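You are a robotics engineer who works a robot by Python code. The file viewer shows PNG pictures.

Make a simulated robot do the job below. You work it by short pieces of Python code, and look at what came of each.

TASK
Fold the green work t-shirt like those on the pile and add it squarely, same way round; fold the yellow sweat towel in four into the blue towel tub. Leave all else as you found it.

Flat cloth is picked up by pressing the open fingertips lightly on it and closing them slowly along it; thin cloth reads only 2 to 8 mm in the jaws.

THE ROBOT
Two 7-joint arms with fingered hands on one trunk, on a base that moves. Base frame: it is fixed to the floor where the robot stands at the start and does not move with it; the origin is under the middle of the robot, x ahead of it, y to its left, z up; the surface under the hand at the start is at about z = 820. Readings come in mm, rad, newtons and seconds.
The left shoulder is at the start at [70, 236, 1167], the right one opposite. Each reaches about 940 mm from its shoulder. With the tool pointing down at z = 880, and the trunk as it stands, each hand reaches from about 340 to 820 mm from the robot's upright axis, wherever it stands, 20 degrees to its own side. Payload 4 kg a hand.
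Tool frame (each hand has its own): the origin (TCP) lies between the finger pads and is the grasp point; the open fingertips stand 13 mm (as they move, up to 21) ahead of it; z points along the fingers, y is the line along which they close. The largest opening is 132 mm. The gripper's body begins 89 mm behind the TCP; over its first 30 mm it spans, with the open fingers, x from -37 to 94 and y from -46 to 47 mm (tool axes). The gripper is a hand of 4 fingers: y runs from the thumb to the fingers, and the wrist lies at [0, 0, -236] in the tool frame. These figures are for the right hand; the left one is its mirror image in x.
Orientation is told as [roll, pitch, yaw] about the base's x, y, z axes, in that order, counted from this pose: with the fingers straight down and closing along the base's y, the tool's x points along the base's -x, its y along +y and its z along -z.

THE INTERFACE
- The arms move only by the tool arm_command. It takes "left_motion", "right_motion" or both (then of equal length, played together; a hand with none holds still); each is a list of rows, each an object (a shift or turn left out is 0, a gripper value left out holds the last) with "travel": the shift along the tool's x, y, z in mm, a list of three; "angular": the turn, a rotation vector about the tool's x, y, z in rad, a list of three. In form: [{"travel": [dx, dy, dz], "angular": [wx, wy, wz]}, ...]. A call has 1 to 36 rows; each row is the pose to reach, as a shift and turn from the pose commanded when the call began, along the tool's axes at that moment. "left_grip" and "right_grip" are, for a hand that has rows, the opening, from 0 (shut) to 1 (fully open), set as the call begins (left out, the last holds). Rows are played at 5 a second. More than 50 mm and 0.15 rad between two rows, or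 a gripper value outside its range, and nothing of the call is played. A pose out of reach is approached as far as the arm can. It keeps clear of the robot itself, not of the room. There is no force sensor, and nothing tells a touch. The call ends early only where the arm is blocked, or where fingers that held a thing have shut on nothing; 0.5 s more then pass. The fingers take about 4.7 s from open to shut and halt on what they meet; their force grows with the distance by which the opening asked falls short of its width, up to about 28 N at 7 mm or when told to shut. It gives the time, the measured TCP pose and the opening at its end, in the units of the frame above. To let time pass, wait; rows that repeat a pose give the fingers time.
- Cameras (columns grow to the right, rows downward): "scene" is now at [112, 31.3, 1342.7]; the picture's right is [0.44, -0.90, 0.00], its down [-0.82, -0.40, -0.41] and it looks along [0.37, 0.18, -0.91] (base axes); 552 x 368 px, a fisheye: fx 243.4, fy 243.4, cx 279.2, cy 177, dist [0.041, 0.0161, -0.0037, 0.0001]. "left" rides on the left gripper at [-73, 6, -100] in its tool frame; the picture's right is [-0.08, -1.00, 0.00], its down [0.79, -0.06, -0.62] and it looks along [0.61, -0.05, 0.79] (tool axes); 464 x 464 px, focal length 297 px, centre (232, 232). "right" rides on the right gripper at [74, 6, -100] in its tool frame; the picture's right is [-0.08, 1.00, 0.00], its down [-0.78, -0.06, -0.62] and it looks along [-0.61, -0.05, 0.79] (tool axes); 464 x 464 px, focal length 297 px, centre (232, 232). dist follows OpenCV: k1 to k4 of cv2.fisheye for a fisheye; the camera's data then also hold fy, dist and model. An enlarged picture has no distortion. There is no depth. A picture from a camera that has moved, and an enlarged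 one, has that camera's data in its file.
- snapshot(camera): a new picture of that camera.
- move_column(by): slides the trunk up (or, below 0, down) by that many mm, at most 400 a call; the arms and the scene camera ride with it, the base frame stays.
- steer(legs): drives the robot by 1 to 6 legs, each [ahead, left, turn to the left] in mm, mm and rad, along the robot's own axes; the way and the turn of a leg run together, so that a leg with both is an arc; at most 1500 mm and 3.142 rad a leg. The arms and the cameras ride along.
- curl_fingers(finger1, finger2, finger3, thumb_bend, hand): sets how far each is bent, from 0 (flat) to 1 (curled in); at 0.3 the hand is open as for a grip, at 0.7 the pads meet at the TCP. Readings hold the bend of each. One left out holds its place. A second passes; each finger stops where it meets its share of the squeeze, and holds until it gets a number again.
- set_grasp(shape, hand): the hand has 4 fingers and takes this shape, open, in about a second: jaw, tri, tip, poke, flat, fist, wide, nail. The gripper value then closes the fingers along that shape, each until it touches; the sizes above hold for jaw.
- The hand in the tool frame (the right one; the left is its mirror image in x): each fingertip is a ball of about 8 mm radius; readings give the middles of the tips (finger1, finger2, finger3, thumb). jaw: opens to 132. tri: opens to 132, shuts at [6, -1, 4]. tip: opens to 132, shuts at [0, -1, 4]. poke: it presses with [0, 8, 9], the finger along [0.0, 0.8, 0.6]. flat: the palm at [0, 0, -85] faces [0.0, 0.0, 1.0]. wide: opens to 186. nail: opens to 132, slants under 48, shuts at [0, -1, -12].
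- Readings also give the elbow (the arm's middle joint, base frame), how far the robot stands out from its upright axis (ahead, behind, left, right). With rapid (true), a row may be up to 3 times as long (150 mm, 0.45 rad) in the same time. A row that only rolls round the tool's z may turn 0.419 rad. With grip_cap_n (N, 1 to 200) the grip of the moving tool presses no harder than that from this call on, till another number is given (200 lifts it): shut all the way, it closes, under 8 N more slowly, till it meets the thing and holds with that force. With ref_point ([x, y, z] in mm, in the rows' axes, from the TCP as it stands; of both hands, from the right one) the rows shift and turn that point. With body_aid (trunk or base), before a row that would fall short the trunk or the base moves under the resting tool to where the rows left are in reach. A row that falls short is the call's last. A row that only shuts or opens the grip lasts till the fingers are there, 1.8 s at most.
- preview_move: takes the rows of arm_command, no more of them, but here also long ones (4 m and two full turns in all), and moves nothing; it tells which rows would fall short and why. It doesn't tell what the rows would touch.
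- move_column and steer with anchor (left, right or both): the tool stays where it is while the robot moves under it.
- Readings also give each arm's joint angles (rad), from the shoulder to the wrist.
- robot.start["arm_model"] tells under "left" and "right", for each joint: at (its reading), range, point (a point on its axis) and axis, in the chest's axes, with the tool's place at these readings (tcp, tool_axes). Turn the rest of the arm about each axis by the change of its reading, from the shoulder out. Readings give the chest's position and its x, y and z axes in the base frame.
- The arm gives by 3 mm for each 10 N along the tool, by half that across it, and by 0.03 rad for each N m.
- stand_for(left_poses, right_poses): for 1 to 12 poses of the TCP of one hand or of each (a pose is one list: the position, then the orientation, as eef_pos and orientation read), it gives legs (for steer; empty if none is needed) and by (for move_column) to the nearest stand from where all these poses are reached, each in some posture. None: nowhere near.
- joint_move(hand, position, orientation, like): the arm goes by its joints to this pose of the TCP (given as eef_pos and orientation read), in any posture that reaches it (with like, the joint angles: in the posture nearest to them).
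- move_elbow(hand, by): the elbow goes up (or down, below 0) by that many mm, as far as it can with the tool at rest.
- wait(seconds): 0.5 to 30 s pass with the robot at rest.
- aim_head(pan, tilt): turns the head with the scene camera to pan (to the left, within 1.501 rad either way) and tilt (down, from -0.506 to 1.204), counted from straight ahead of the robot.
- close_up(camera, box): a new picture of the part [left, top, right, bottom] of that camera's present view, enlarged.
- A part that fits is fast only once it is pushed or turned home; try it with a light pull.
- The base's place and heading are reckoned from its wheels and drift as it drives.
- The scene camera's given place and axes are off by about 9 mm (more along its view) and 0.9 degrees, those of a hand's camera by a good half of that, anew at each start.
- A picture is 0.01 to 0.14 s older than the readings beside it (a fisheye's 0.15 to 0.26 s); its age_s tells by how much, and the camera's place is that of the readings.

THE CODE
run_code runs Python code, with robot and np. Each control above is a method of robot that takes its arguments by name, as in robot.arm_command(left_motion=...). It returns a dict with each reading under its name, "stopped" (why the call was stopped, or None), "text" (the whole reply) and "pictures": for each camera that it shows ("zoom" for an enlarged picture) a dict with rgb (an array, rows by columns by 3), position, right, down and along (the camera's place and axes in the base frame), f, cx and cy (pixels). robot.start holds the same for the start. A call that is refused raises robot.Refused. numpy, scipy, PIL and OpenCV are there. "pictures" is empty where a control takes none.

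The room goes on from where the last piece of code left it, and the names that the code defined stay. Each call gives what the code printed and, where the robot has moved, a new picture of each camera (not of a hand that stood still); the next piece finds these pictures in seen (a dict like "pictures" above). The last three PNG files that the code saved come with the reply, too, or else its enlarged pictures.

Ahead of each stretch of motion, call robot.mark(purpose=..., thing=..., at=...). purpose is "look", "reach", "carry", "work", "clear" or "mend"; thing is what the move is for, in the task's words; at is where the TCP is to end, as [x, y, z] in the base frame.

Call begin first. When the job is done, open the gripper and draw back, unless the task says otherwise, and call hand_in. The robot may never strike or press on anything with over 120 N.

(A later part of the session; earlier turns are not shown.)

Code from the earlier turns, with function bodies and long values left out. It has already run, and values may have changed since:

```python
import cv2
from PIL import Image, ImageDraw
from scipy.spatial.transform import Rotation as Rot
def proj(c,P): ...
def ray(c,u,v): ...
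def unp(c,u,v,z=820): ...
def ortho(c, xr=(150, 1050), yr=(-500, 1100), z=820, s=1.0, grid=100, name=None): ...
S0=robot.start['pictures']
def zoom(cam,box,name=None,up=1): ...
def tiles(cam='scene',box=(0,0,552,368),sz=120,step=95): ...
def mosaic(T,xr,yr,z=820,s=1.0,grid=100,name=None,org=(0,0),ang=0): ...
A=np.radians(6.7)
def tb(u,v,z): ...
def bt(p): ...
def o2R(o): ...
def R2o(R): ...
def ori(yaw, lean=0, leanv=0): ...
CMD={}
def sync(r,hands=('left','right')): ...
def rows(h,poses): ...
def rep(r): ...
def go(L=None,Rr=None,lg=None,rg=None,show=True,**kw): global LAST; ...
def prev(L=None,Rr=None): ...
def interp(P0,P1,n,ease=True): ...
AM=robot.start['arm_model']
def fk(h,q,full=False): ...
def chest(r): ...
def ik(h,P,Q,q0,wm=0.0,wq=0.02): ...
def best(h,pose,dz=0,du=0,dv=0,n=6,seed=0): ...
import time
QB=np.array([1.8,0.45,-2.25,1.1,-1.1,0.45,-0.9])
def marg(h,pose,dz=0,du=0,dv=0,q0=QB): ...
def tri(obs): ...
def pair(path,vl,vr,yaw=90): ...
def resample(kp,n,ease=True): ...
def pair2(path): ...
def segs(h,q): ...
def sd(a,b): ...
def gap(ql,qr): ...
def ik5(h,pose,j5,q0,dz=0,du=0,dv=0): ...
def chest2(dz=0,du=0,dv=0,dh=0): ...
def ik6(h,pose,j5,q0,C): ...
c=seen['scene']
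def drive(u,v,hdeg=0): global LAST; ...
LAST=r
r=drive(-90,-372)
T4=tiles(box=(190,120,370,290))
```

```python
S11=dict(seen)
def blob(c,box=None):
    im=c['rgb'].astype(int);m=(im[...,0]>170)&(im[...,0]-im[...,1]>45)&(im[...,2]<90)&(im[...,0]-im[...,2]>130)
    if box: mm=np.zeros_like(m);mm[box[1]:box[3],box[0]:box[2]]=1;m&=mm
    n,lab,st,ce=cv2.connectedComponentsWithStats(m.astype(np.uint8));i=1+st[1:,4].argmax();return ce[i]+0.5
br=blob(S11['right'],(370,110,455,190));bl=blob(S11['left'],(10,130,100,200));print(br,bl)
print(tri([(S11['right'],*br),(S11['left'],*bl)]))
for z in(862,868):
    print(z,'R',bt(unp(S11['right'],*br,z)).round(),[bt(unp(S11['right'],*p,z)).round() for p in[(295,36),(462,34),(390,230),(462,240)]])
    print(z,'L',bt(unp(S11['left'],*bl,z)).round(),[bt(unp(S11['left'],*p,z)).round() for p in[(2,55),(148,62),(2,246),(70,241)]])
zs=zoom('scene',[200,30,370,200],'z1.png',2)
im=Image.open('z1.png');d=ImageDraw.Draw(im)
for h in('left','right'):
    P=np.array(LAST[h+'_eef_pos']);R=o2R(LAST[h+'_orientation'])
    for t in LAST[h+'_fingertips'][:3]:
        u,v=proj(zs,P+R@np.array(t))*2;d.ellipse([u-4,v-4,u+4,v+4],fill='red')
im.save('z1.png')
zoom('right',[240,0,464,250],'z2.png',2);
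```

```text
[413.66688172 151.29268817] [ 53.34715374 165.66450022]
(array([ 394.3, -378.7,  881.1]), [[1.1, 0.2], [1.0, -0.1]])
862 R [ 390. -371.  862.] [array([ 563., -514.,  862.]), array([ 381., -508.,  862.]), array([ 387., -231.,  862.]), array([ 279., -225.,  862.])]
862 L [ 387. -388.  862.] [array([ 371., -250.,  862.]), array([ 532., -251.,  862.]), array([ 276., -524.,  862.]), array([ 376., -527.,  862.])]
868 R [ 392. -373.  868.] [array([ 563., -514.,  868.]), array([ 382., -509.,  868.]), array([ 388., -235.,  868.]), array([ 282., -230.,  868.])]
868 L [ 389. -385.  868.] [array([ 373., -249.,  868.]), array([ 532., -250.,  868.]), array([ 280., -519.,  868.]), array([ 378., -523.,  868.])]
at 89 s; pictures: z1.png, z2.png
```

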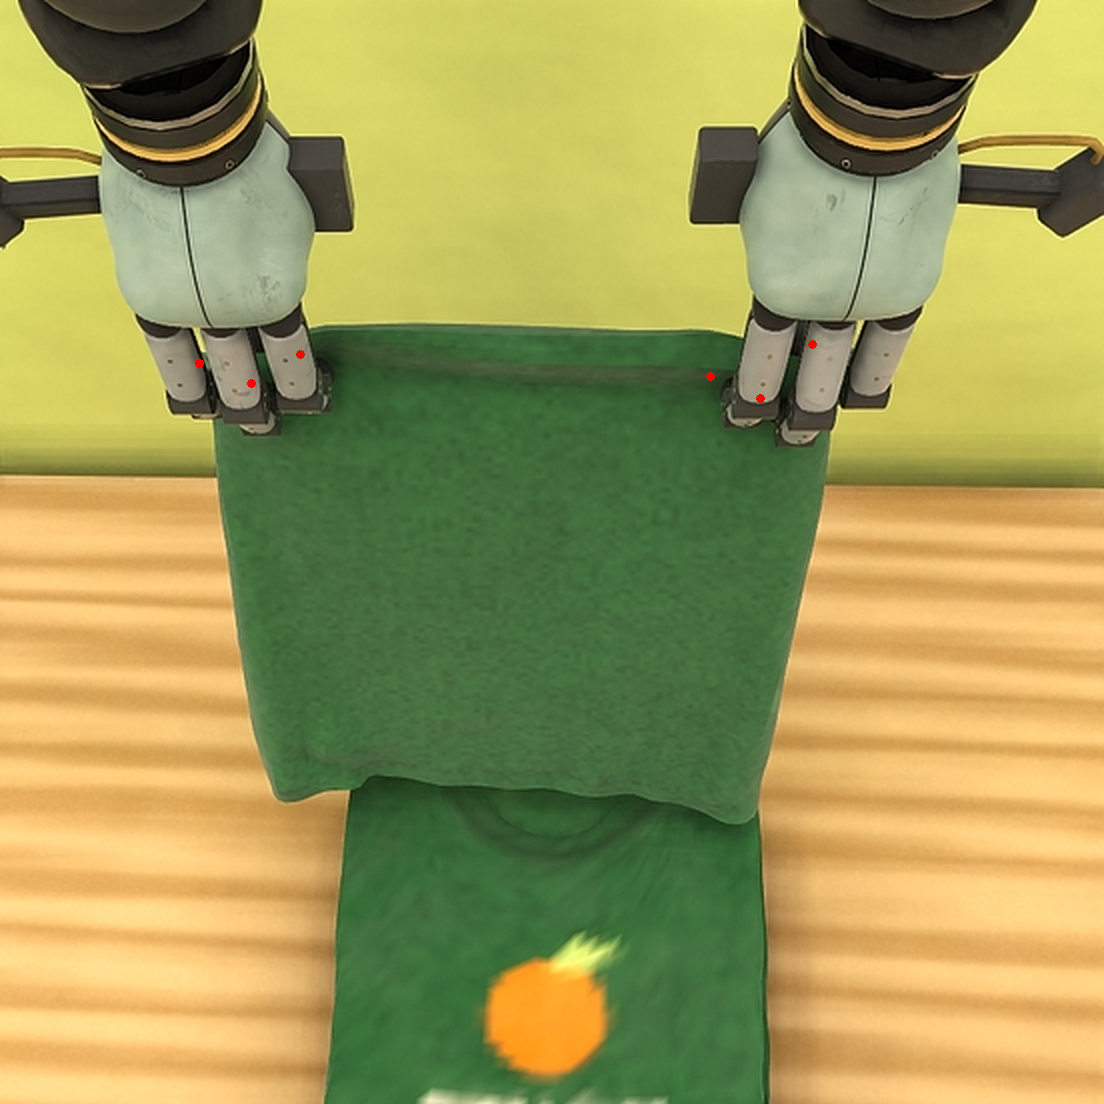

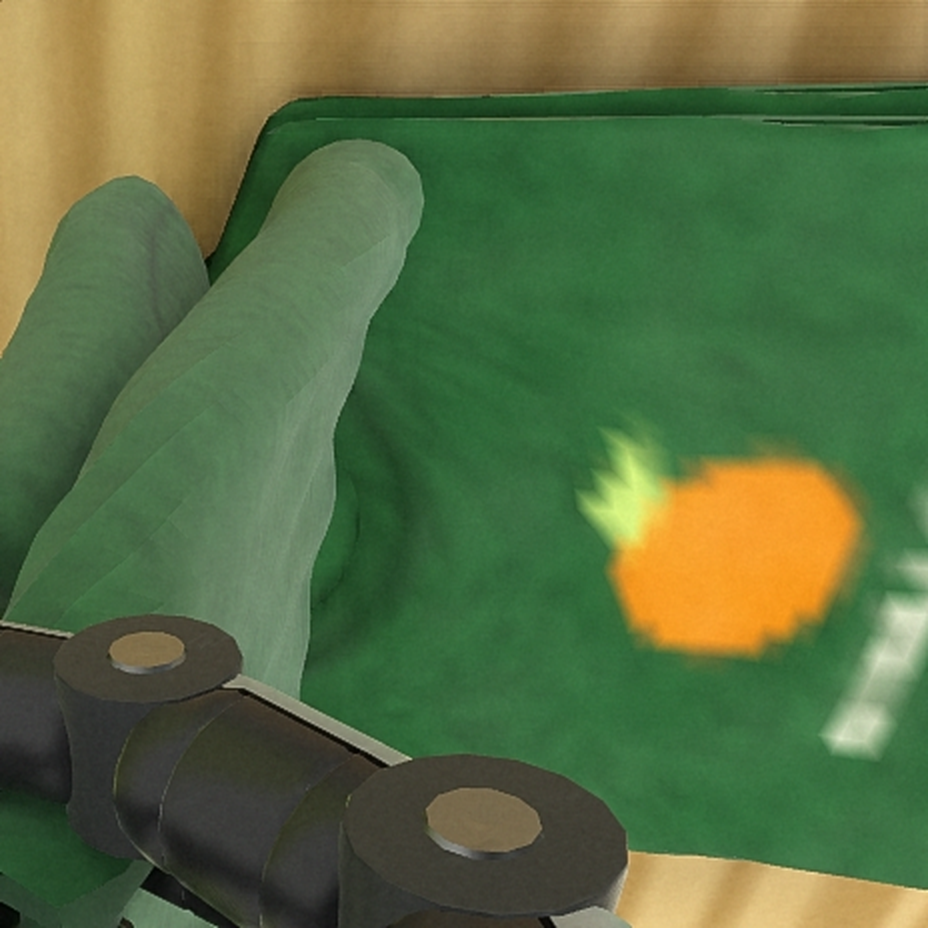

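```python
sync(LAST)
VC=-384
def pair3(path):
    L=[];Rr=[]
    for u,z,lean,vc,hf in path:
        L.append((tb(u+1.0,vc+hf,z),ori(89.5,lean)));Rr.append((tb(u-1.0,vc-hf,z),ori(89.5,lean)))
    return L,Rr
kp=np.array([(552,1211.5,-15,-365.6,116.3),(590,1207,-17,-376,116.5),(622,1192,-19,-385,116.5),(634,1172,-20,-386,116.5),(622,1159,-20,-386,116.5),(590,1156,-20,-386,116.5),(556,1151,-20,-386,116.5),(520,1121,-21,-386,116.5),(460,1062,-23,-385,116.5)])
pp=resample(kp,22);L,Rr=pair3(pp)
robot.mark(purpose='carry',thing='green work t-shirt',at=L[-1][0].tolist())
pv=prev(L,Rr)
if 'every row' in pv['text']:
    r=go(L,Rr);zoom('scene',[200,80,370,250],'z3.png',2);
```

```text
every row is in reach
left fingertips at the last pose, as now bent (base frame): [[491.0, -193.0, 1061.0], [486.0, -216.0, 1055.0], [498.0, -238.0, 1063.0], [503.0, -214.0, 1068.0]]
right fingertips at the last pose, as now bent (base frame): [[524.0, -470.0, 1066.0], [504.0, -449.0, 1051.0], [510.0, -425.0, 1056.0], [524.0, -446.0, 1063.0]]
t 94.2 stopped None
left uvz [ 460.  -270.6 1063.1] err [-1.  -2.1  1.1] rot [ 0.002  0.003 -0.01 ] w 4.2 bend [0.75, 0.71, 0.76, 0.64]
   tips [[-23.7, -4.5, 4.1], [0.0, 5.0, 5.5], [22.5, -7.1, 1.2], [-0.4, -16.1, 1.1]] j [1.789, 0.368, -2.183, 1.915, -0.962, -0.377, -0.122]
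right uvz [ 458.8 -501.7 1063.3] err [-0.2 -0.2  1.3] rot [ 0.004 -0.002  0.002] w 0.2 bend [0.78, 0.67, 0.72, 0.69]
   tips [[22.8, -9.8, -0.7], [-0.5, 13.0, 5.8], [-22.8, 2.5, 4.8], [0.2, -10.0, 2.6]] j [1.719, 0.506, -2.094, 1.957, -1.035, -0.445, -0.161]
at 94 s; pictures: scene, right, left, z3.png
```

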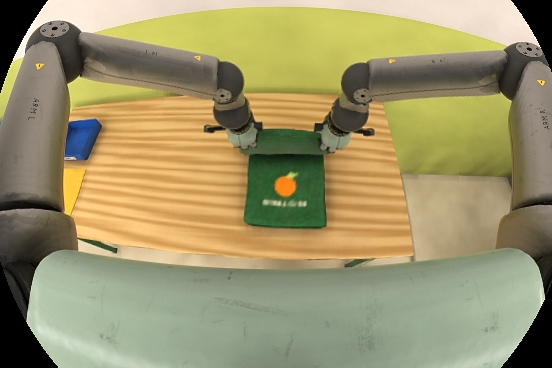

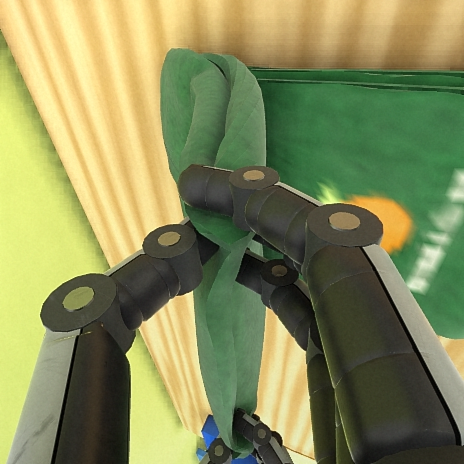

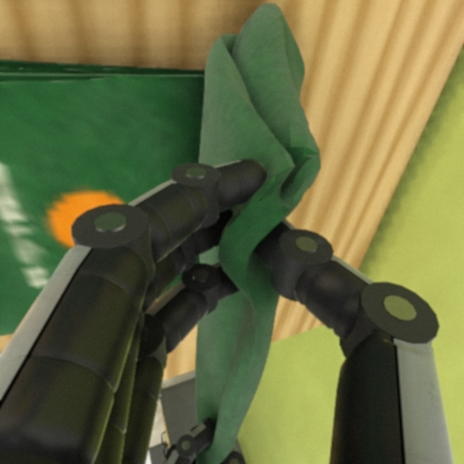

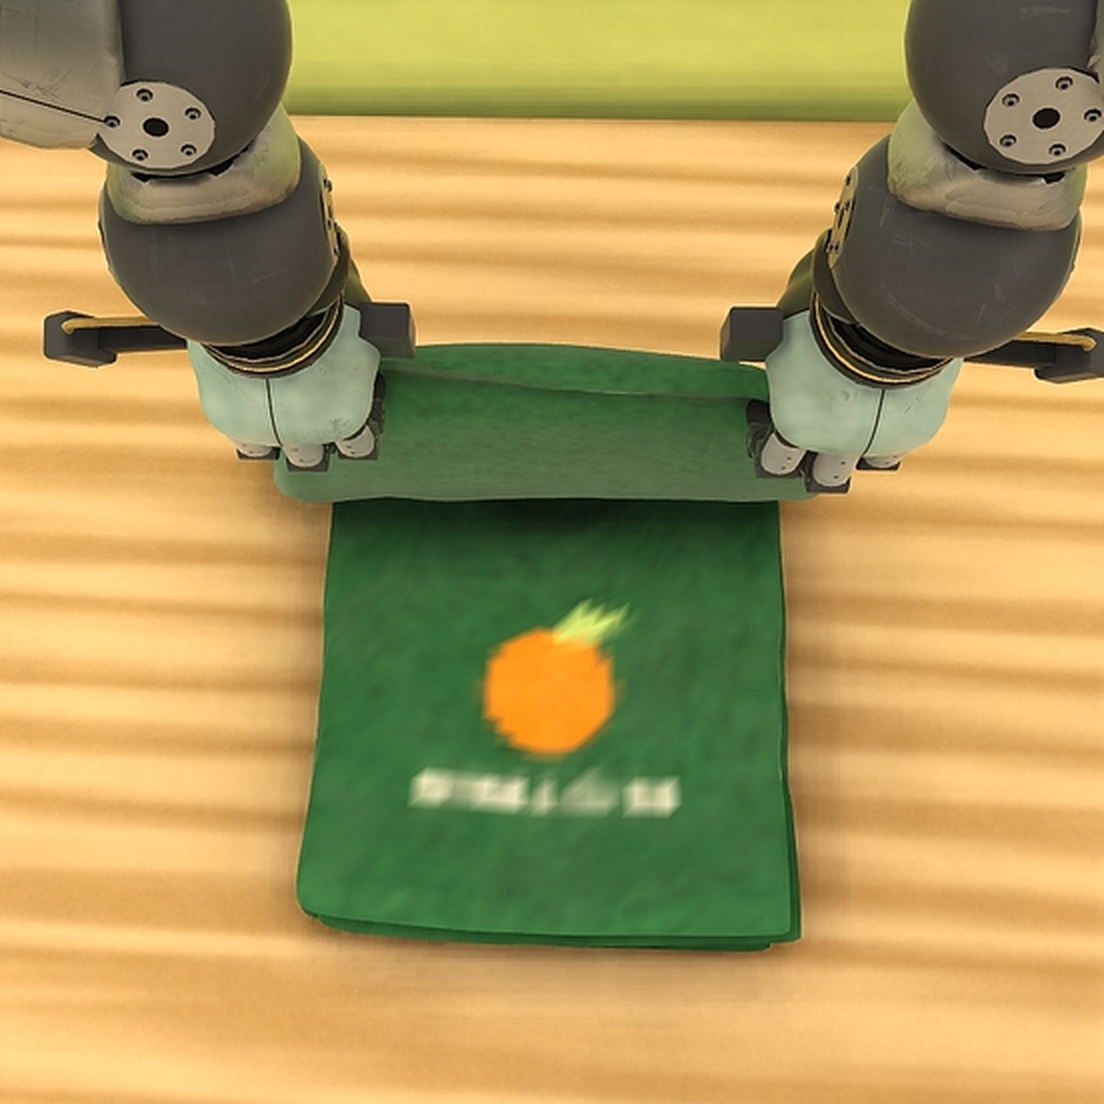

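```python
kp=np.array([(460,1062,-23,-385,116.5),(400,1004,-25,-384,116.5),(345,950,-28,-383,116.5),(300,910,-32,-383,116.5),(282,898,-35,-383,116.5)])
pp=resample(kp,15);L,Rr=pair3(pp)
robot.mark(purpose='carry',thing='green work t-shirt',at=L[-1][0].tolist())
pv=prev(L,Rr)
if 'every row' in pv['text']:
    r=go(L,Rr);T5=tiles(box=(200,110,370,260))
    mosaic(T5,(180,700),(-620,-150),z=882,s=2,grid=50,ang=A,name='m2.png');
```

```text
every row is in reach
left fingertips at the last pose, as now bent (base frame): [[315.0, -211.0, 897.0], [311.0, -235.0, 890.0], [321.0, -257.0, 901.0], [325.0, -233.0, 907.0]]
right fingertips at the last pose, as now bent (base frame): [[346.0, -488.0, 903.0], [330.0, -467.0, 885.0], [335.0, -443.0, 892.0], [347.0, -465.0, 901.0]]
t 97.8 stopped None
left uvz [ 283.5 -268.5  899.1] err [ 0.5 -2.   1.1] rot [ 0.005 -0.002 -0.007] w 4.2 bend [0.75, 0.71, 0.76, 0.64]
   tips [[-23.7, -4.5, 4.1], [0.0, 5.0, 5.5], [22.5, -7.1, 1.2], [-0.4, -16.1, 1.1]] j [1.166, 0.337, -2.276, 2.009, -0.901, -1.299, -0.038]
right uvz [ 281.5 -499.2  899.3] err [0.5 0.3 1.3] rot [ 0.006 -0.002  0.003] w 0.2 bend [0.78, 0.67, 0.72, 0.69]
   tips [[22.8, -9.8, -0.7], [-0.5, 13.0, 5.8], [-22.8, 2.5, 4.8], [0.2, -10.0, 2.6]] j [1.201, 0.393, -2.353, 2.053, -0.735, -1.316, -0.11]
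at 98 s; pictures: scene, right, left, m2.png
```

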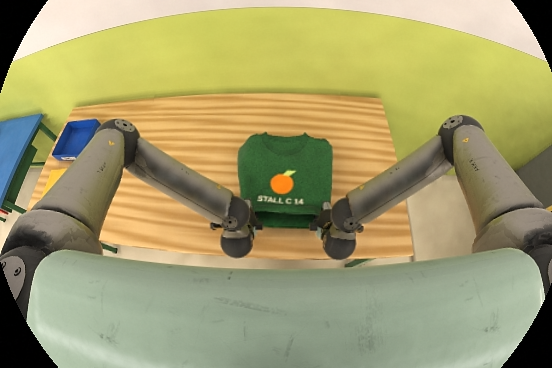

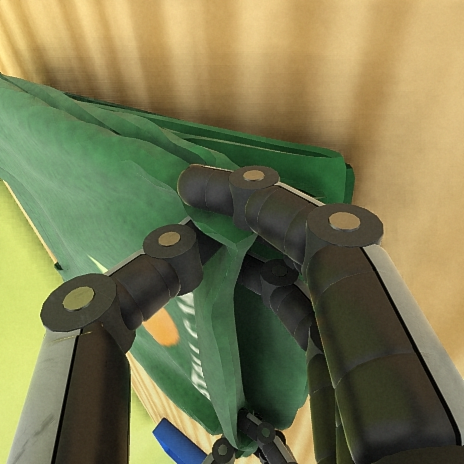

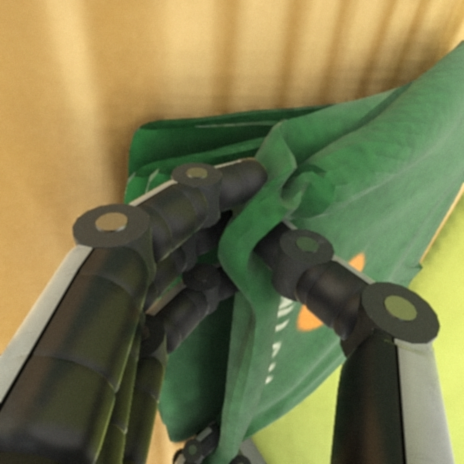

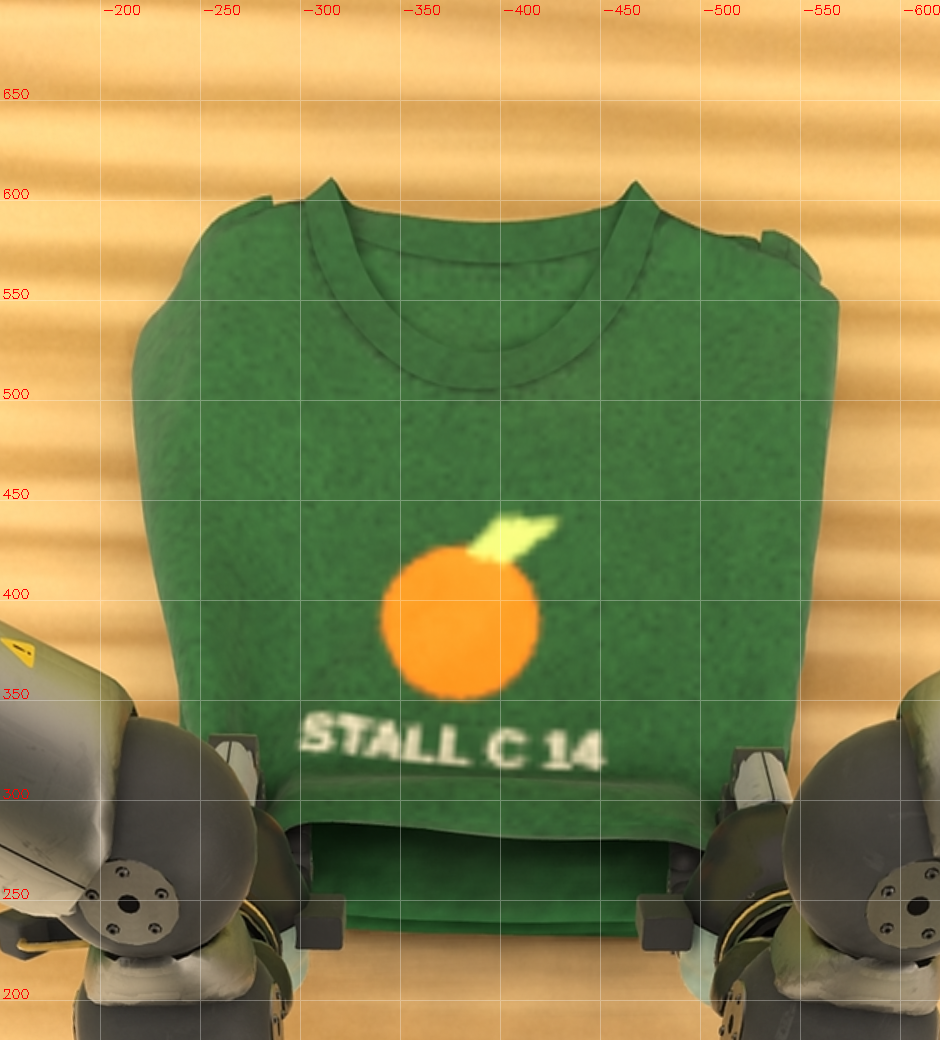

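```python
robot.mark(purpose='carry',thing='green work t-shirt',at=tb(273,-266,896).tolist())
L,Rr=pair3([(278,897,-37,-383,116.5),(274,896,-39,-383,116.5),(272,895,-40,-383,116.5)]);pv=prev(L,Rr)
if 'every row' in pv['text']:
    r=go(L,Rr,show=False)
    robot.mark(purpose='clear',thing='green work t-shirt',at=tb(262,-266,985).tolist())
    path=[(272,896,-40),(271,897,-40),(270,899,-39),(268,902,-38),(265,906,-36),(261,912,-33),(257,922,-29),(255,936,-24),(255,953,-18),(258,970,-12),(262,985,-8)]
    L,Rr=pair3([p+(-383,115) for p in path]);pv=prev(L,Rr)
    if 'every row' in pv['text']:
        r=go(L,Rr,lg=0.38,rg=0.38)
        T6=tiles(box=(200,110,370,260))
        mosaic(T6,(180,700),(-620,-150),z=885,s=2,grid=50,ang=A,name='m2.png')
```

```text
every row is in reach
left fingertips at the last pose, as now bent (base frame): [[305.0, -212.0, 895.0], [302.0, -236.0, 887.0], [311.0, -258.0, 898.0], [315.0, -234.0, 905.0]]
right fingertips at the last pose, as now bent (base frame): [[336.0, -489.0, 901.0], [321.0, -468.0, 881.0], [325.0, -444.0, 889.0], [337.0, -466.0, 898.0]]
every row is in reach
left fingertips at the last pose, as now bent (base frame): [[294.0, -215.0, 982.0], [288.0, -239.0, 979.0], [302.0, -261.0, 984.0], [308.0, -237.0, 987.0]]
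right fingertips at the last pose, as now bent (base frame): [[328.0, -489.0, 986.0], [305.0, -468.0, 977.0], [312.0, -444.0, 979.0], [327.0, -466.0, 983.0]]
t 102.6 stopped None
left uvz [ 262.8 -270.9  984.2] err [-0.2 -2.9 -0.8] rot [ 0.002 -0.003 -0.   ] w 50.7 bend [0.55, 0.55, 0.55, 0.55]
   tips [[-23.3, 32.4, 5.5], [0.1, 32.7, 4.6], [23.4, 33.1, 4.8], [-1.0, -34.8, 4.0]] j [1.302, 0.473, -1.881, 2.168, -1.36, -0.586, 0.096]
right uvz [ 261.5 -500.8  983.6] err [ 0.5 -2.8 -1.4] rot [0.001 0.002 0.002] w 51.0 bend [0.55, 0.54, 0.55, 0.55]
   tips [[22.8, 33.3, 4.3], [-0.3, 33.6, 5.2], [-23.0, 33.2, 6.0], [-0.1, -35.2, 3.8]] j [1.304, 0.564, -1.897, 2.21, -1.332, -0.6, 0.082]
at 103 s; pictures: scene, right, left, m2.png
```

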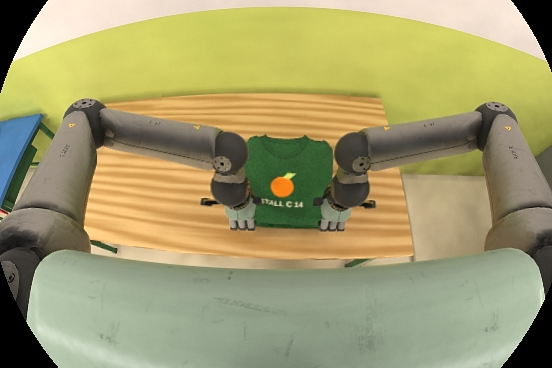

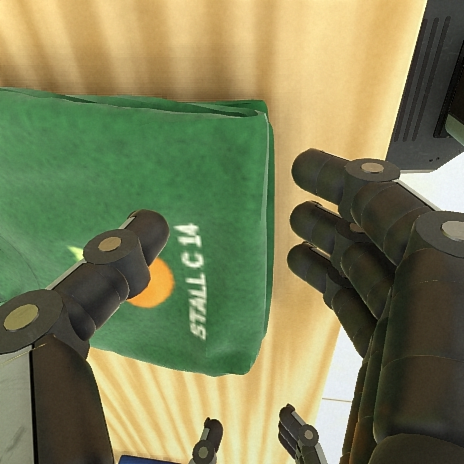

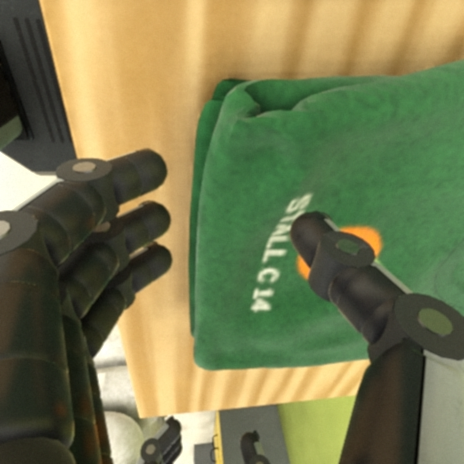

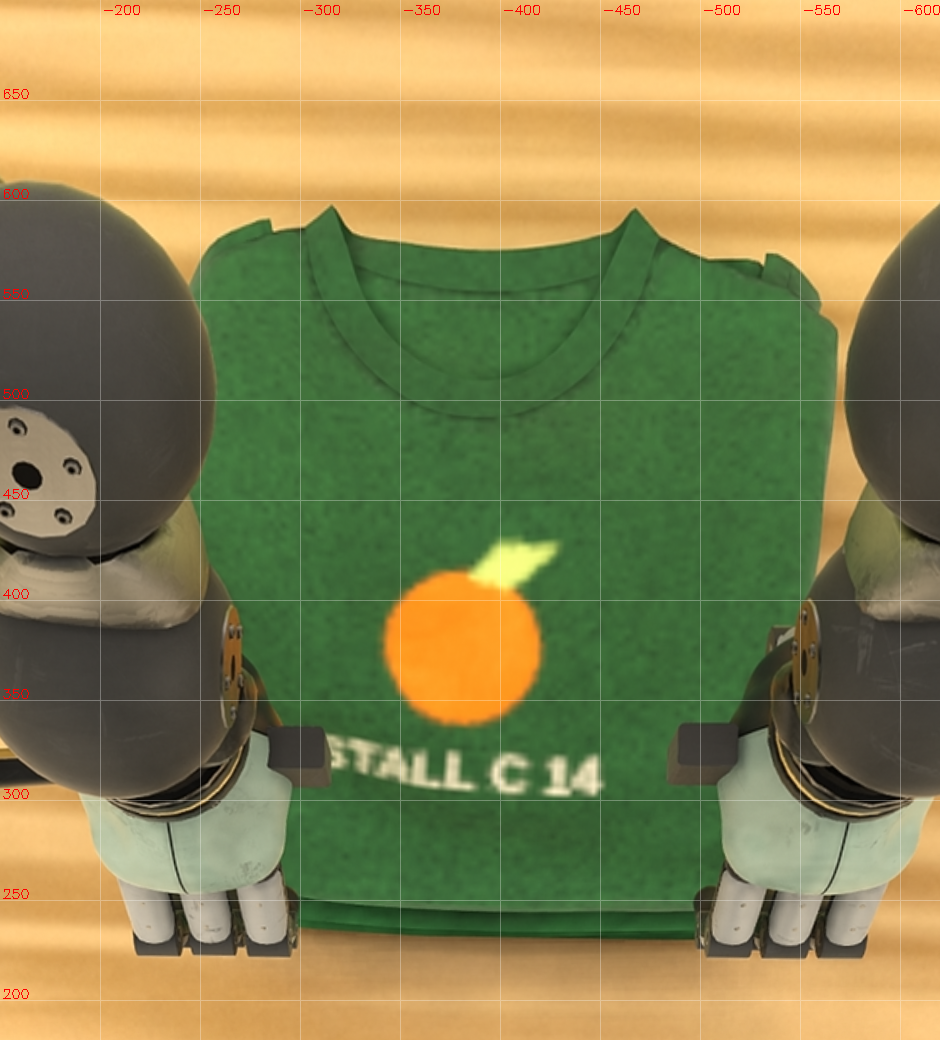

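```python
robot.mark(purpose='look',thing='green work t-shirt',at=tb(540,-170,975).tolist())
n=10
L=interp(CMD['left'],(tb(560,-175,975),ori(70,0)),n);Rr=interp(CMD['right'],(tb(560,-585,975),ori(110,0)),n)
pv=prev(L,Rr)
if 'every row' in pv['text']:
    r=go(L,Rr)
    T7=tiles(box=(200,110,370,260))
    mosaic(T7,(180,700),(-620,-150),z=885,s=2,grid=50,ang=A,name='m2.png')
```

```text
every row is in reach
left fingertips at the last pose, as now bent (base frame): [[549.0, -81.0, 971.0], [544.0, -104.0, 971.0], [539.0, -126.0, 971.0], [610.0, -120.0, 972.0]]
right fingertips at the last pose, as now bent (base frame): [[605.0, -554.0, 970.0], [594.0, -534.0, 970.0], [584.0, -513.0, 970.0], [655.0, -503.0, 971.0]]
t 105.8 stopped None
left uvz [ 561.2 -178.   975.2] err [ 1.2 -3.   0.2] rot [ 0.    -0.005 -0.002] w 50.7 bend [0.55, 0.55, 0.55, 0.55]
   tips [[-23.3, 32.4, 5.5], [0.1, 32.7, 4.6], [23.4, 33.1, 4.8], [-1.0, -34.8, 4.0]] j [1.44, 0.271, -1.976, 0.883, -1.138, 0.166, -1.258]
right uvz [ 559.7 -587.9  974. ] err [-0.3 -2.9 -1. ] rot [ 0.005 -0.001  0.   ] w 51.0 bend [0.55, 0.54, 0.55, 0.55]
   tips [[22.8, 33.3, 4.3], [-0.3, 33.6, 5.2], [-23.0, 33.2, 6.0], [-0.1, -35.2, 3.8]] j [1.443, 0.351, -1.967, 0.948, -1.131, 0.15, -1.251]
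at 106 s; pictures: scene, right, left, m2.png
```

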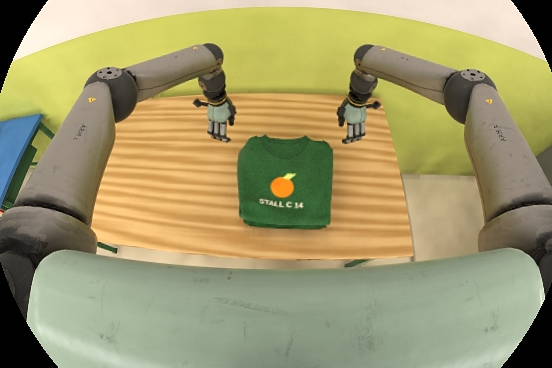

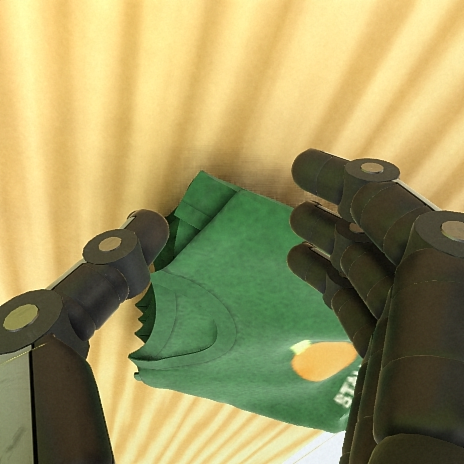

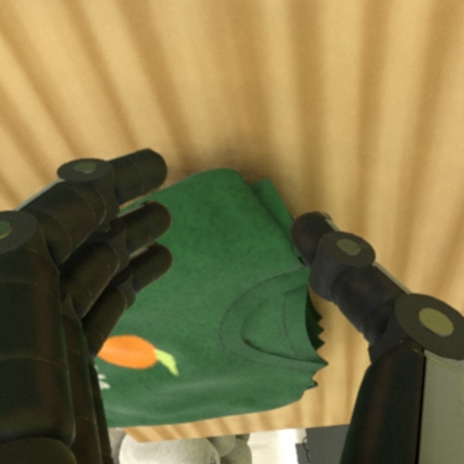

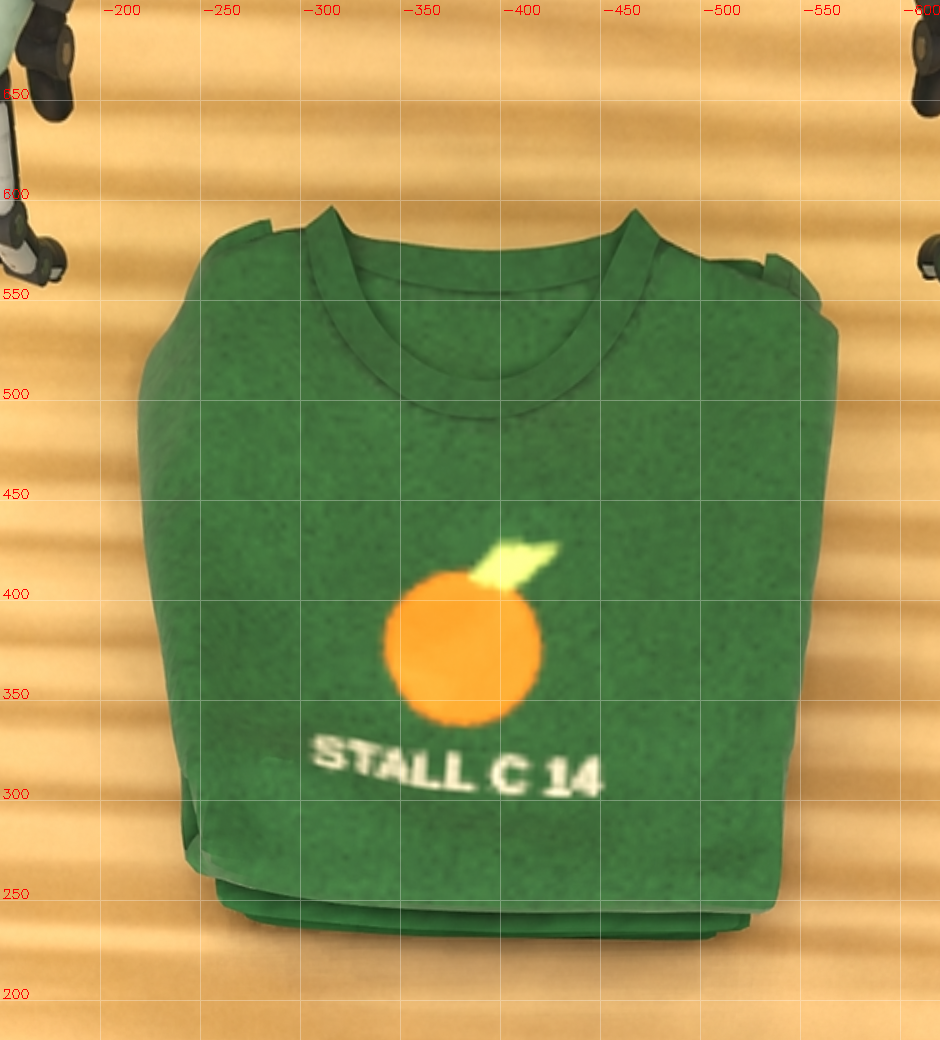

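```python
S12=dict(seen)
zoom('right',[110,160,310,400],'z1.png',2.3);zoom('left',[160,150,350,400],'z2.png',2.3)
ZR=zoom('right',[110,160,310,400]);ZL=zoom('left',[160,150,350,400]);ZS=zoom('scene',[230,120,340,230],'z3.png',2)
```

```text
at 106 s; pictures: z1.png, z2.png, z3.png
```

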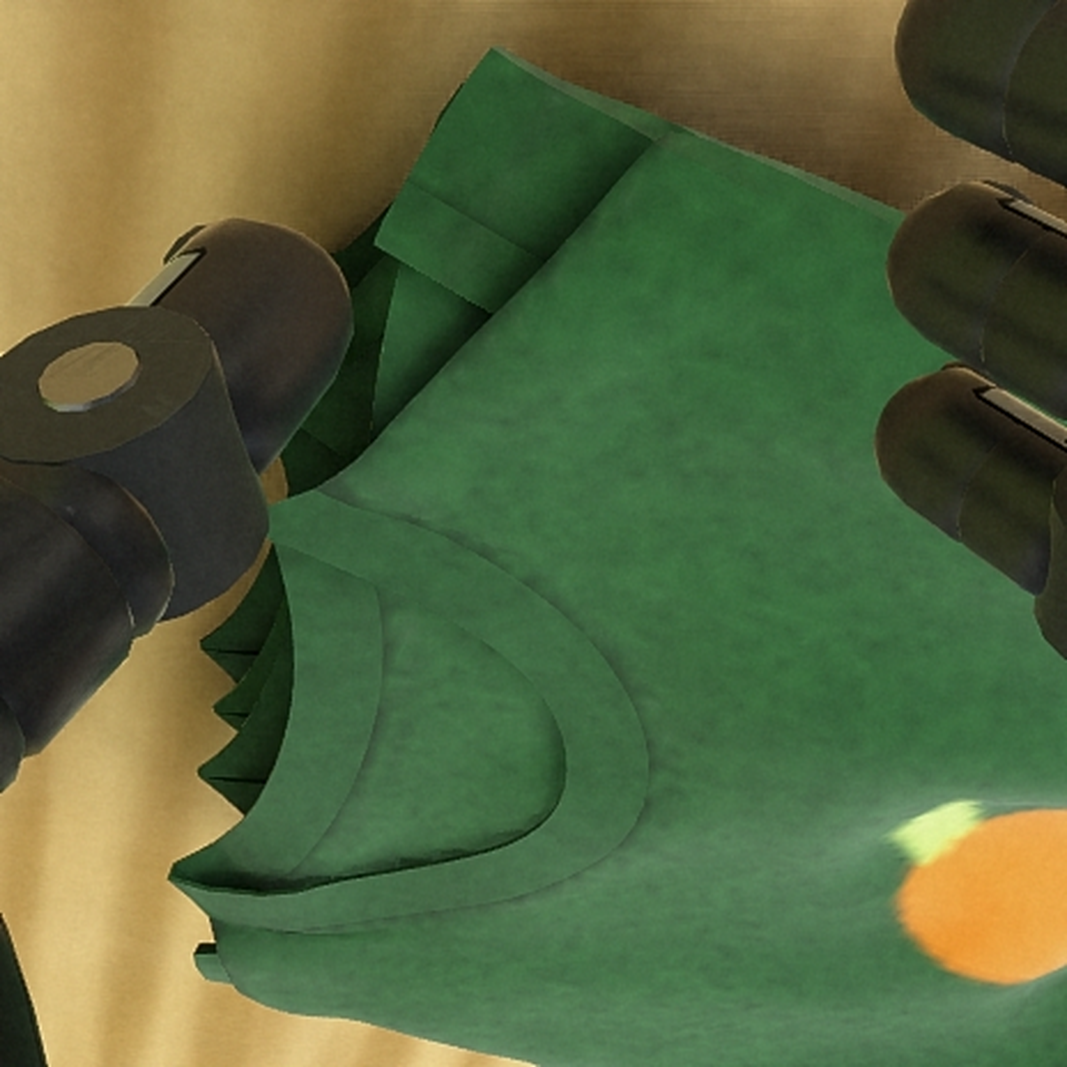

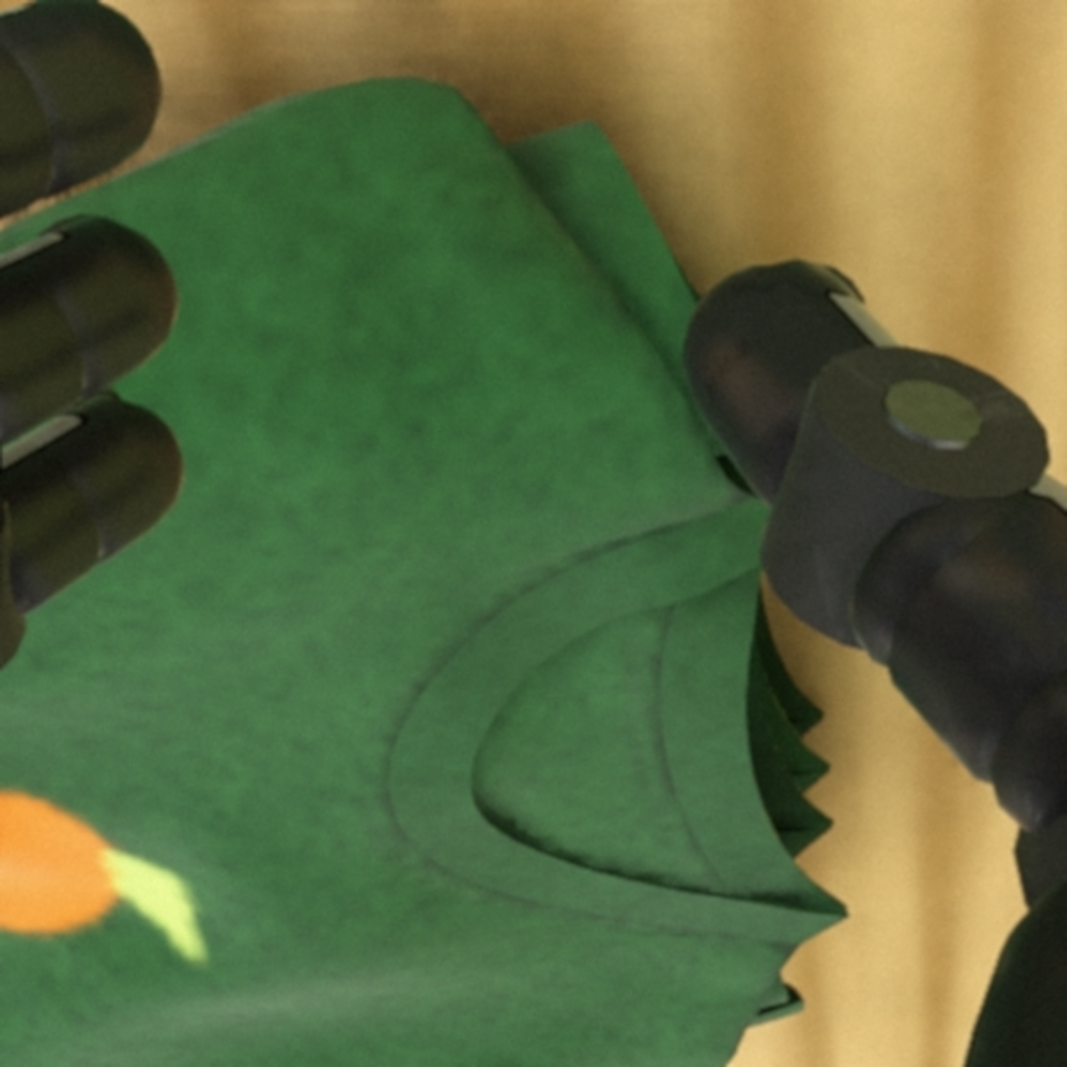

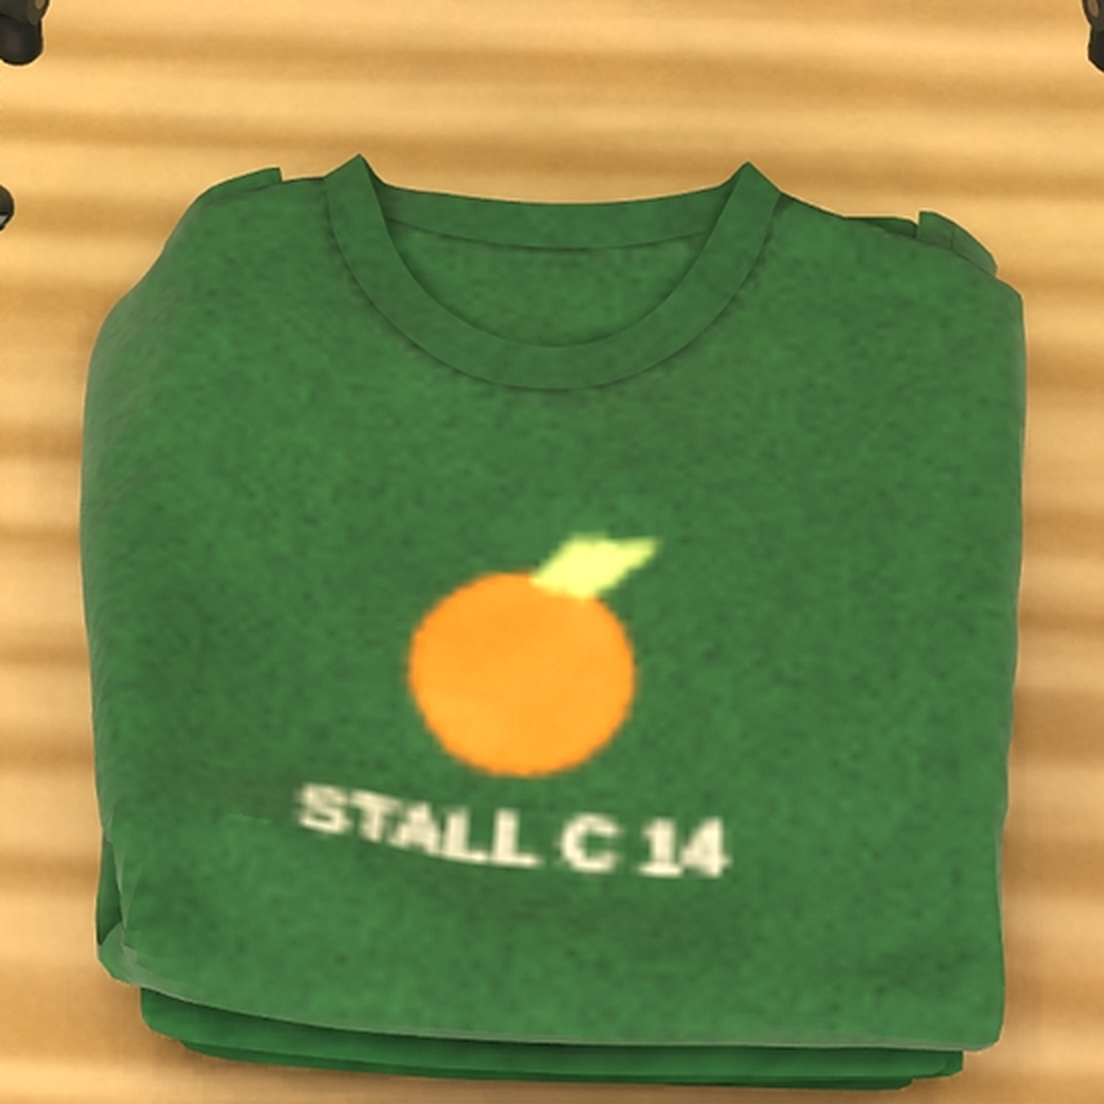

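```python
def chestAt(u,v,hdeg,z):
    Rz=Rot.from_euler('z',A+np.radians(hdeg)).as_matrix();return tb(u,v,z)+Rz@np.array([5.,0,0]),Rz
# fast FK
def mkfk(h):
    m=AM[h];ax=[np.array(a)/np.linalg.norm(a) for a in m['axis']];pt=[np.array(p) for p in m['point']];at=np.array(m['at'])
    K=[np.array([[0,-a[2],a[1]],[a[2],0,-a[0]],[-a[1],a[0],0]]) for a in ax];K2=[k@k for k in K];tcp=np.array(m['tcp']);TA=np.array(m['tool_axes']).T;I=np.eye(3)
    def f(q):
        R=I;t=np.zeros(3);P=[];W=[]
        for i in range(7):
            P.append(R@pt[i]+t);W.append(R@ax[i]);d=q[i]-at[i];Ri=I+np.sin(d)*K[i]+(1-np.cos(d))*K2[i]
            t=R@(pt[i]-Ri@pt[i])+t;R=R@Ri
        return R@tcp+t,R@TA,np.array(P),np.array(W)
    return f
FK={h:mkfk(h) for h in AM};RG={h:np.array(AM[h]['range']) for h in AM}
def fik(h,pose,C,q0,it=60):
    cp,cR=C;P=cR.T@(pose[0]-cp);Q=cR.T@pose[1];rg=RG[h];q=np.clip(np.array(q0,float),rg[:,0],rg[:,1])
    for k in range(it):
        p,R,PP,W=FK[h](q);E=Q@R.T
        e=np.r_[(P-p)/300,0.5*np.array([E[2,1]-E[1,2],E[0,2]-E[2,0],E[1,0]-E[0,1]])]
        J=np.vstack([np.cross(W,p-PP).T/300,W.T]);Ji=J.T@np.linalg.inv(J@J.T+1e-3*np.eye(6))
        g=np.clip(0.5-(q-rg[:,0]),0,None)**2-np.clip(0.5-(rg[:,1]-q),0,None)**2
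        dq=Ji@e+(np.eye(7)-Ji@J)@g*(1.0 if k<it-10 else 0)
        q=np.clip(q+dq*min(1,0.3/(np.abs(dq).max()+1e-9)),rg[:,0],rg[:,1])
    p,R,PP,W=FK[h](q);err=np.linalg.norm(P-p)+200*np.linalg.norm(Rot.from_matrix(Q@R.T).as_rotvec())
    return q,err,np.minimum(q-rg[:,0],rg[:,1]-q).min()
def evalstand(C,pairs,ql=None,qr=None,verbose=False):
    ql=QB if ql is None else ql;qr=QB if qr is None else qr;E=0;M=9;G=999
    for pl,pr in pairs:
        ql,el,ml=fik('left',pl,C,ql);qr,er,mr=fik('right',pr,C,qr);g=gap(ql,qr)[0]
        if verbose: print(round(el,1),round(ml,2),ql.round(2),round(er,1),round(mr,2),qr.round(2),g)
        E=max(E,el,er);M=min(M,ml,mr);G=min(G,g)
        if E>15 and not verbose: break
    return E,M,G
key=[(-280,880,0,0),(-302,880,0,0),(-280,1100,-5,10),(-260,1320,-12,20),(-520,1160,-10,20),(-400,1000,-5,15)]
res=[];t0=time.time()
for mode in('Lfar','Rfar'):
  yaw=0 if mode=='Lfar' else 180;sg=-1 if mode=='Lfar' else 1
  for hdg in(20,30,40,50):
    for u in(-180,-120,-60,0):
      for v in(np.arange(-300,101,80) if sg<0 else np.arange(-640,-319,80)):
        for z in(1456,1380):
            prs=[]
            for vv,zz,l,lv in key:
                R=ori(yaw,l,lv*(1 if sg<0 else -0.3));N=(tb(285,vv,zz),R);F=(tb(562,vv,zz),R)
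                prs.append((F,N) if sg<0 else (N,F))
            q0l=QB.copy();q0r=QB.copy()
            if sg<0: q0l[6]=-1.8;q0r[6]=1.0
            else: q0l[6]=1.0;q0r[6]=-1.8
            E,M,G=evalstand(chestAt(u,v,sg*hdg,z),prs,q0l,q0r)
            if E<3: res.append((round(M,2),G,mode,sg*hdg,u,int(v),z))
print(time.time()-t0)
for x in sorted([x for x in res if x[1]>150],reverse=True)[:25]: print(x)
```

```text
49.49580001831055
(np.float64(0.34), 254, 'Lfar', -50, 0, 20, 1456)
(np.float64(0.29), 252, 'Lfar', -40, 0, -60, 1456)
(np.float64(0.29), 247, 'Lfar', -50, 0, 20, 1380)
(np.float64(0.28), 229, 'Lfar', -50, -60, 20, 1380)
(np.float64(0.27), 241, 'Lfar', -40, -60, -60, 1380)
(np.float64(0.25), 244, 'Lfar', -40, 0, -60, 1380)
(np.float64(0.25), 223, 'Lfar', -50, -60, 20, 1456)
(np.float64(0.24), 229, 'Lfar', -40, -60, -60, 1456)
(np.float64(0.24), 214, 'Rfar', 40, 0, -640, 1380)
(np.float64(0.23), 233, 'Lfar', -30, -60, -140, 1380)
(np.float64(0.19), 237, 'Lfar', -30, 0, -60, 1380)
(np.float64(0.19), 229, 'Lfar', -30, 0, -60, 1456)
(np.float64(0.19), 223, 'Lfar', -30, -60, -140, 1456)
(np.float64(0.17), 228, 'Lfar', -50, 0, -60, 1456)
(np.float64(0.17), 194, 'Lfar', -40, -120, -60, 1380)
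(np.float64(0.16), 247, 'Lfar', -50, 0, -60, 1380)
(np.float64(0.16), 216, 'Lfar', -20, -60, -220, 1380)
(np.float64(0.16), 195, 'Rfar', 30, 0, -560, 1380)
(np.float64(0.15), 226, 'Lfar', -30, 0, -140, 1456)
(np.float64(0.15), 221, 'Lfar', -40, 0, -140, 1380)
(np.float64(0.14), 191, 'Lfar', -30, -120, -140, 1380)
(np.float64(0.13), 246, 'Lfar', -50, -60, -60, 1380)
(np.float64(0.13), 223, 'Lfar', -40, 0, 20, 1456)
(np.float64(0.13), 222, 'Lfar', -40, 0, 20, 1380)
(np.float64(0.13), 200, 'Lfar', -20, -60, -140, 1380)
at 106 s; pictures: none, as the robot has not moved
```

```python
robot.mark(purpose='mend',thing='green work t-shirt',at=tb(562,-280,935).tolist())
r=drive(-10,-60,-40);sync(r)
n=12
L=interp(CMD['left'],(tb(562,-282,935),ori(0)),n);Rr=interp(CMD['right'],(tb(288,-279,935),ori(0)),n)
pv=prev(L,Rr)
if 'every row' in pv['text']:
    r=go(L,Rr)
```

```text
base [ -4.1 -61.    0. ] -39.65 None
t 108.3 stopped None
left uvz [ 619.9 -331.2  974.8] err [-0.7  4.1 -0.2] rot [-0.002 -0.005  0.003] w 50.7 bend [0.55, 0.55, 0.55, 0.55]
   tips [[-23.3, 32.4, 5.5], [0.1, 32.7, 4.6], [23.4, 33.1, 4.8], [-1.0, -34.8, 4.0]] j [1.44, 0.269, -1.977, 0.881, -1.138, 0.168, -1.258]
right uvz [ 351.9 -641.5  973.2] err [-0.8  4.2 -1.8] rot [ 0.004 -0.005  0.003] w 51.0 bend [0.55, 0.54, 0.55, 0.55]
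   tips [[22.8, 33.3, 4.3], [-0.3, 33.6, 5.2], [-23.0, 33.2, 6.0], [-0.1, -35.2, 3.8]] j [1.443, 0.349, -1.967, 0.946, -1.131, 0.15, -1.251]
every row is in reach
left fingertips at the last pose, as now bent (base frame): [[609.0, -177.0, 931.0], [586.0, -180.0, 931.0], [563.0, -182.0, 931.0], [594.0, -247.0, 932.0]]
right fingertips at the last pose, as now bent (base frame): [[292.0, -212.0, 930.0], [314.0, -209.0, 930.0], [337.0, -207.0, 930.0], [322.0, -277.0, 932.0]]
t 111.9 stopped None
left uvz [ 560.6 -279.7  936.7] err [-1.4  2.3  1.7] rot [-0.002 -0.002 -0.002] w 50.7 bend [0.55, 0.55, 0.55, 0.55]
   tips [[-23.3, 32.4, 5.5], [0.1, 32.7, 4.6], [23.4, 33.1, 4.8], [-1.0, -34.8, 4.0]] j [1.442, 0.421, -2.065, 1.285, -1.011, 0.028, -1.546]
right uvz [ 287.8 -278.1  935.4] err [-0.2  0.9  0.4] rot [-0.005 -0.     0.005] w 51.0 bend [0.55, 0.54, 0.55, 0.55]
   tips [[22.8, 33.3, 4.3], [-0.3, 33.6, 5.2], [-23.0, 33.2, 6.0], [-0.1, -35.2, 3.8]] j [1.26, 0.119, -1.908, 1.726, -1.251, -0.368, 0.904]
at 112 s; pictures: scene, right, left
```

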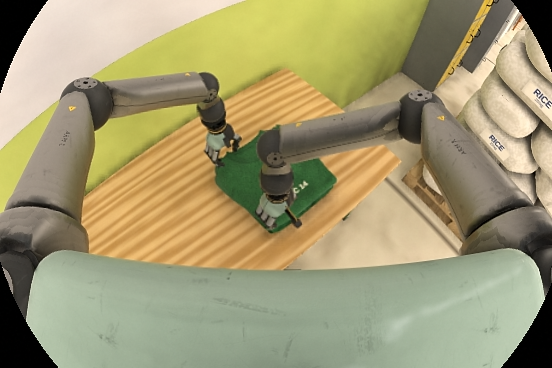

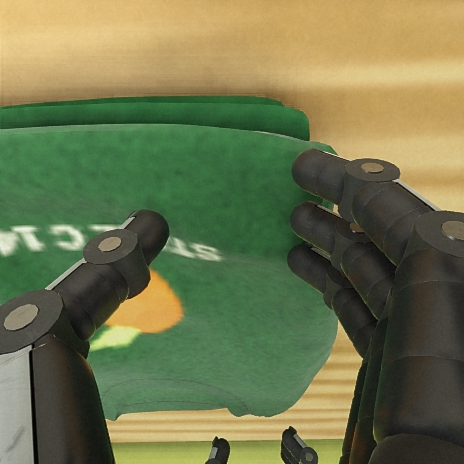

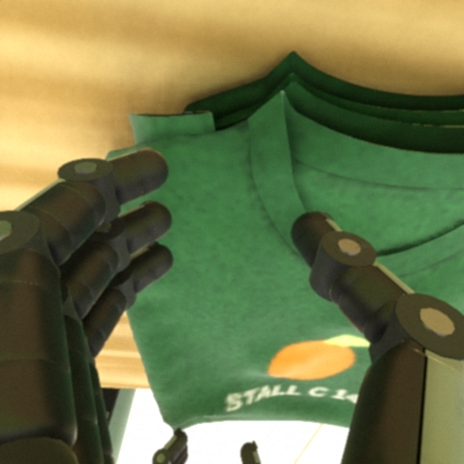

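```python
S13=dict(seen)
Z1=zoom('left',[90,30,330,270],'z1.png',2.3);Z2=zoom('right',[170,70,390,290],'z2.png',2.3)
cl=S13['left'];cr=S13['right']
for nm,p,zs_ in[('hem corner',(131,115),(860,872,884)),('hem flap end',(212,113),(872,884)),('collar tip',(283,90),(884,896)),('collar base',(247,120),(884,896)),('shoulder',(160,140),(880,890)),('pile tip',(291,74),(866,872)),('pile sh',(200,106),(860,870)),('pile sh corner',(186,110),(860,870))]:
    print(nm,[bt(unp(cl,*p,z)).round() for z in zs_])
for nm,p,zs_ in[('pile corner',(308,115),(855,868)),('pile edge',(309,138),(860,868)),('fold',(180,126),(885,900)),('fold corner',(335,150),(885,900)),('side',(337,300),(880,895))]:
    print(nm,[bt(unp(cr,*p,z)).round() for z in zs_])
print(tri([(cl,*blob(cl,(260,335,360,385))),(cr,140,297)]))
```

```text
hem corner [array([ 578., -221.,  860.]), array([ 581., -225.,  872.]), array([ 585., -228.,  884.])]
hem flap end [array([ 586., -268.,  872.]), array([ 589., -268.,  884.])]
collar tip [array([ 602., -301.,  884.]), array([ 605., -299.,  896.])]
collar base [array([ 587., -286.,  884.]), array([ 591., -285.,  896.])]
shoulder [array([ 572., -241.,  880.]), array([ 576., -243.,  890.])]
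pile tip [array([ 607., -307.,  866.]), array([ 607., -306.,  872.])]
pile sh [array([ 586., -260.,  860.]), array([ 588., -261.,  870.])]
pile sh corner [array([ 583., -252.,  860.]), array([ 586., -254.,  870.])]
pile corner [array([ 271., -233.,  855.]), array([ 267., -235.,  868.])]
pile edge [array([ 283., -232.,  860.]), array([ 279., -234.,  868.])]
fold [array([ 262., -303.,  885.]), array([ 257., -300.,  900.])]
fold corner [array([ 280., -223.,  885.]), array([ 274., -228.,  900.])]
side [array([ 411., -202.,  880.]), array([ 392., -209.,  895.])]
(array([ 380.1, -351.2,  893. ]), [[1.7, 0.9], [2.2, -0.9]])
at 112 s; pictures: z1.png, z2.png
```

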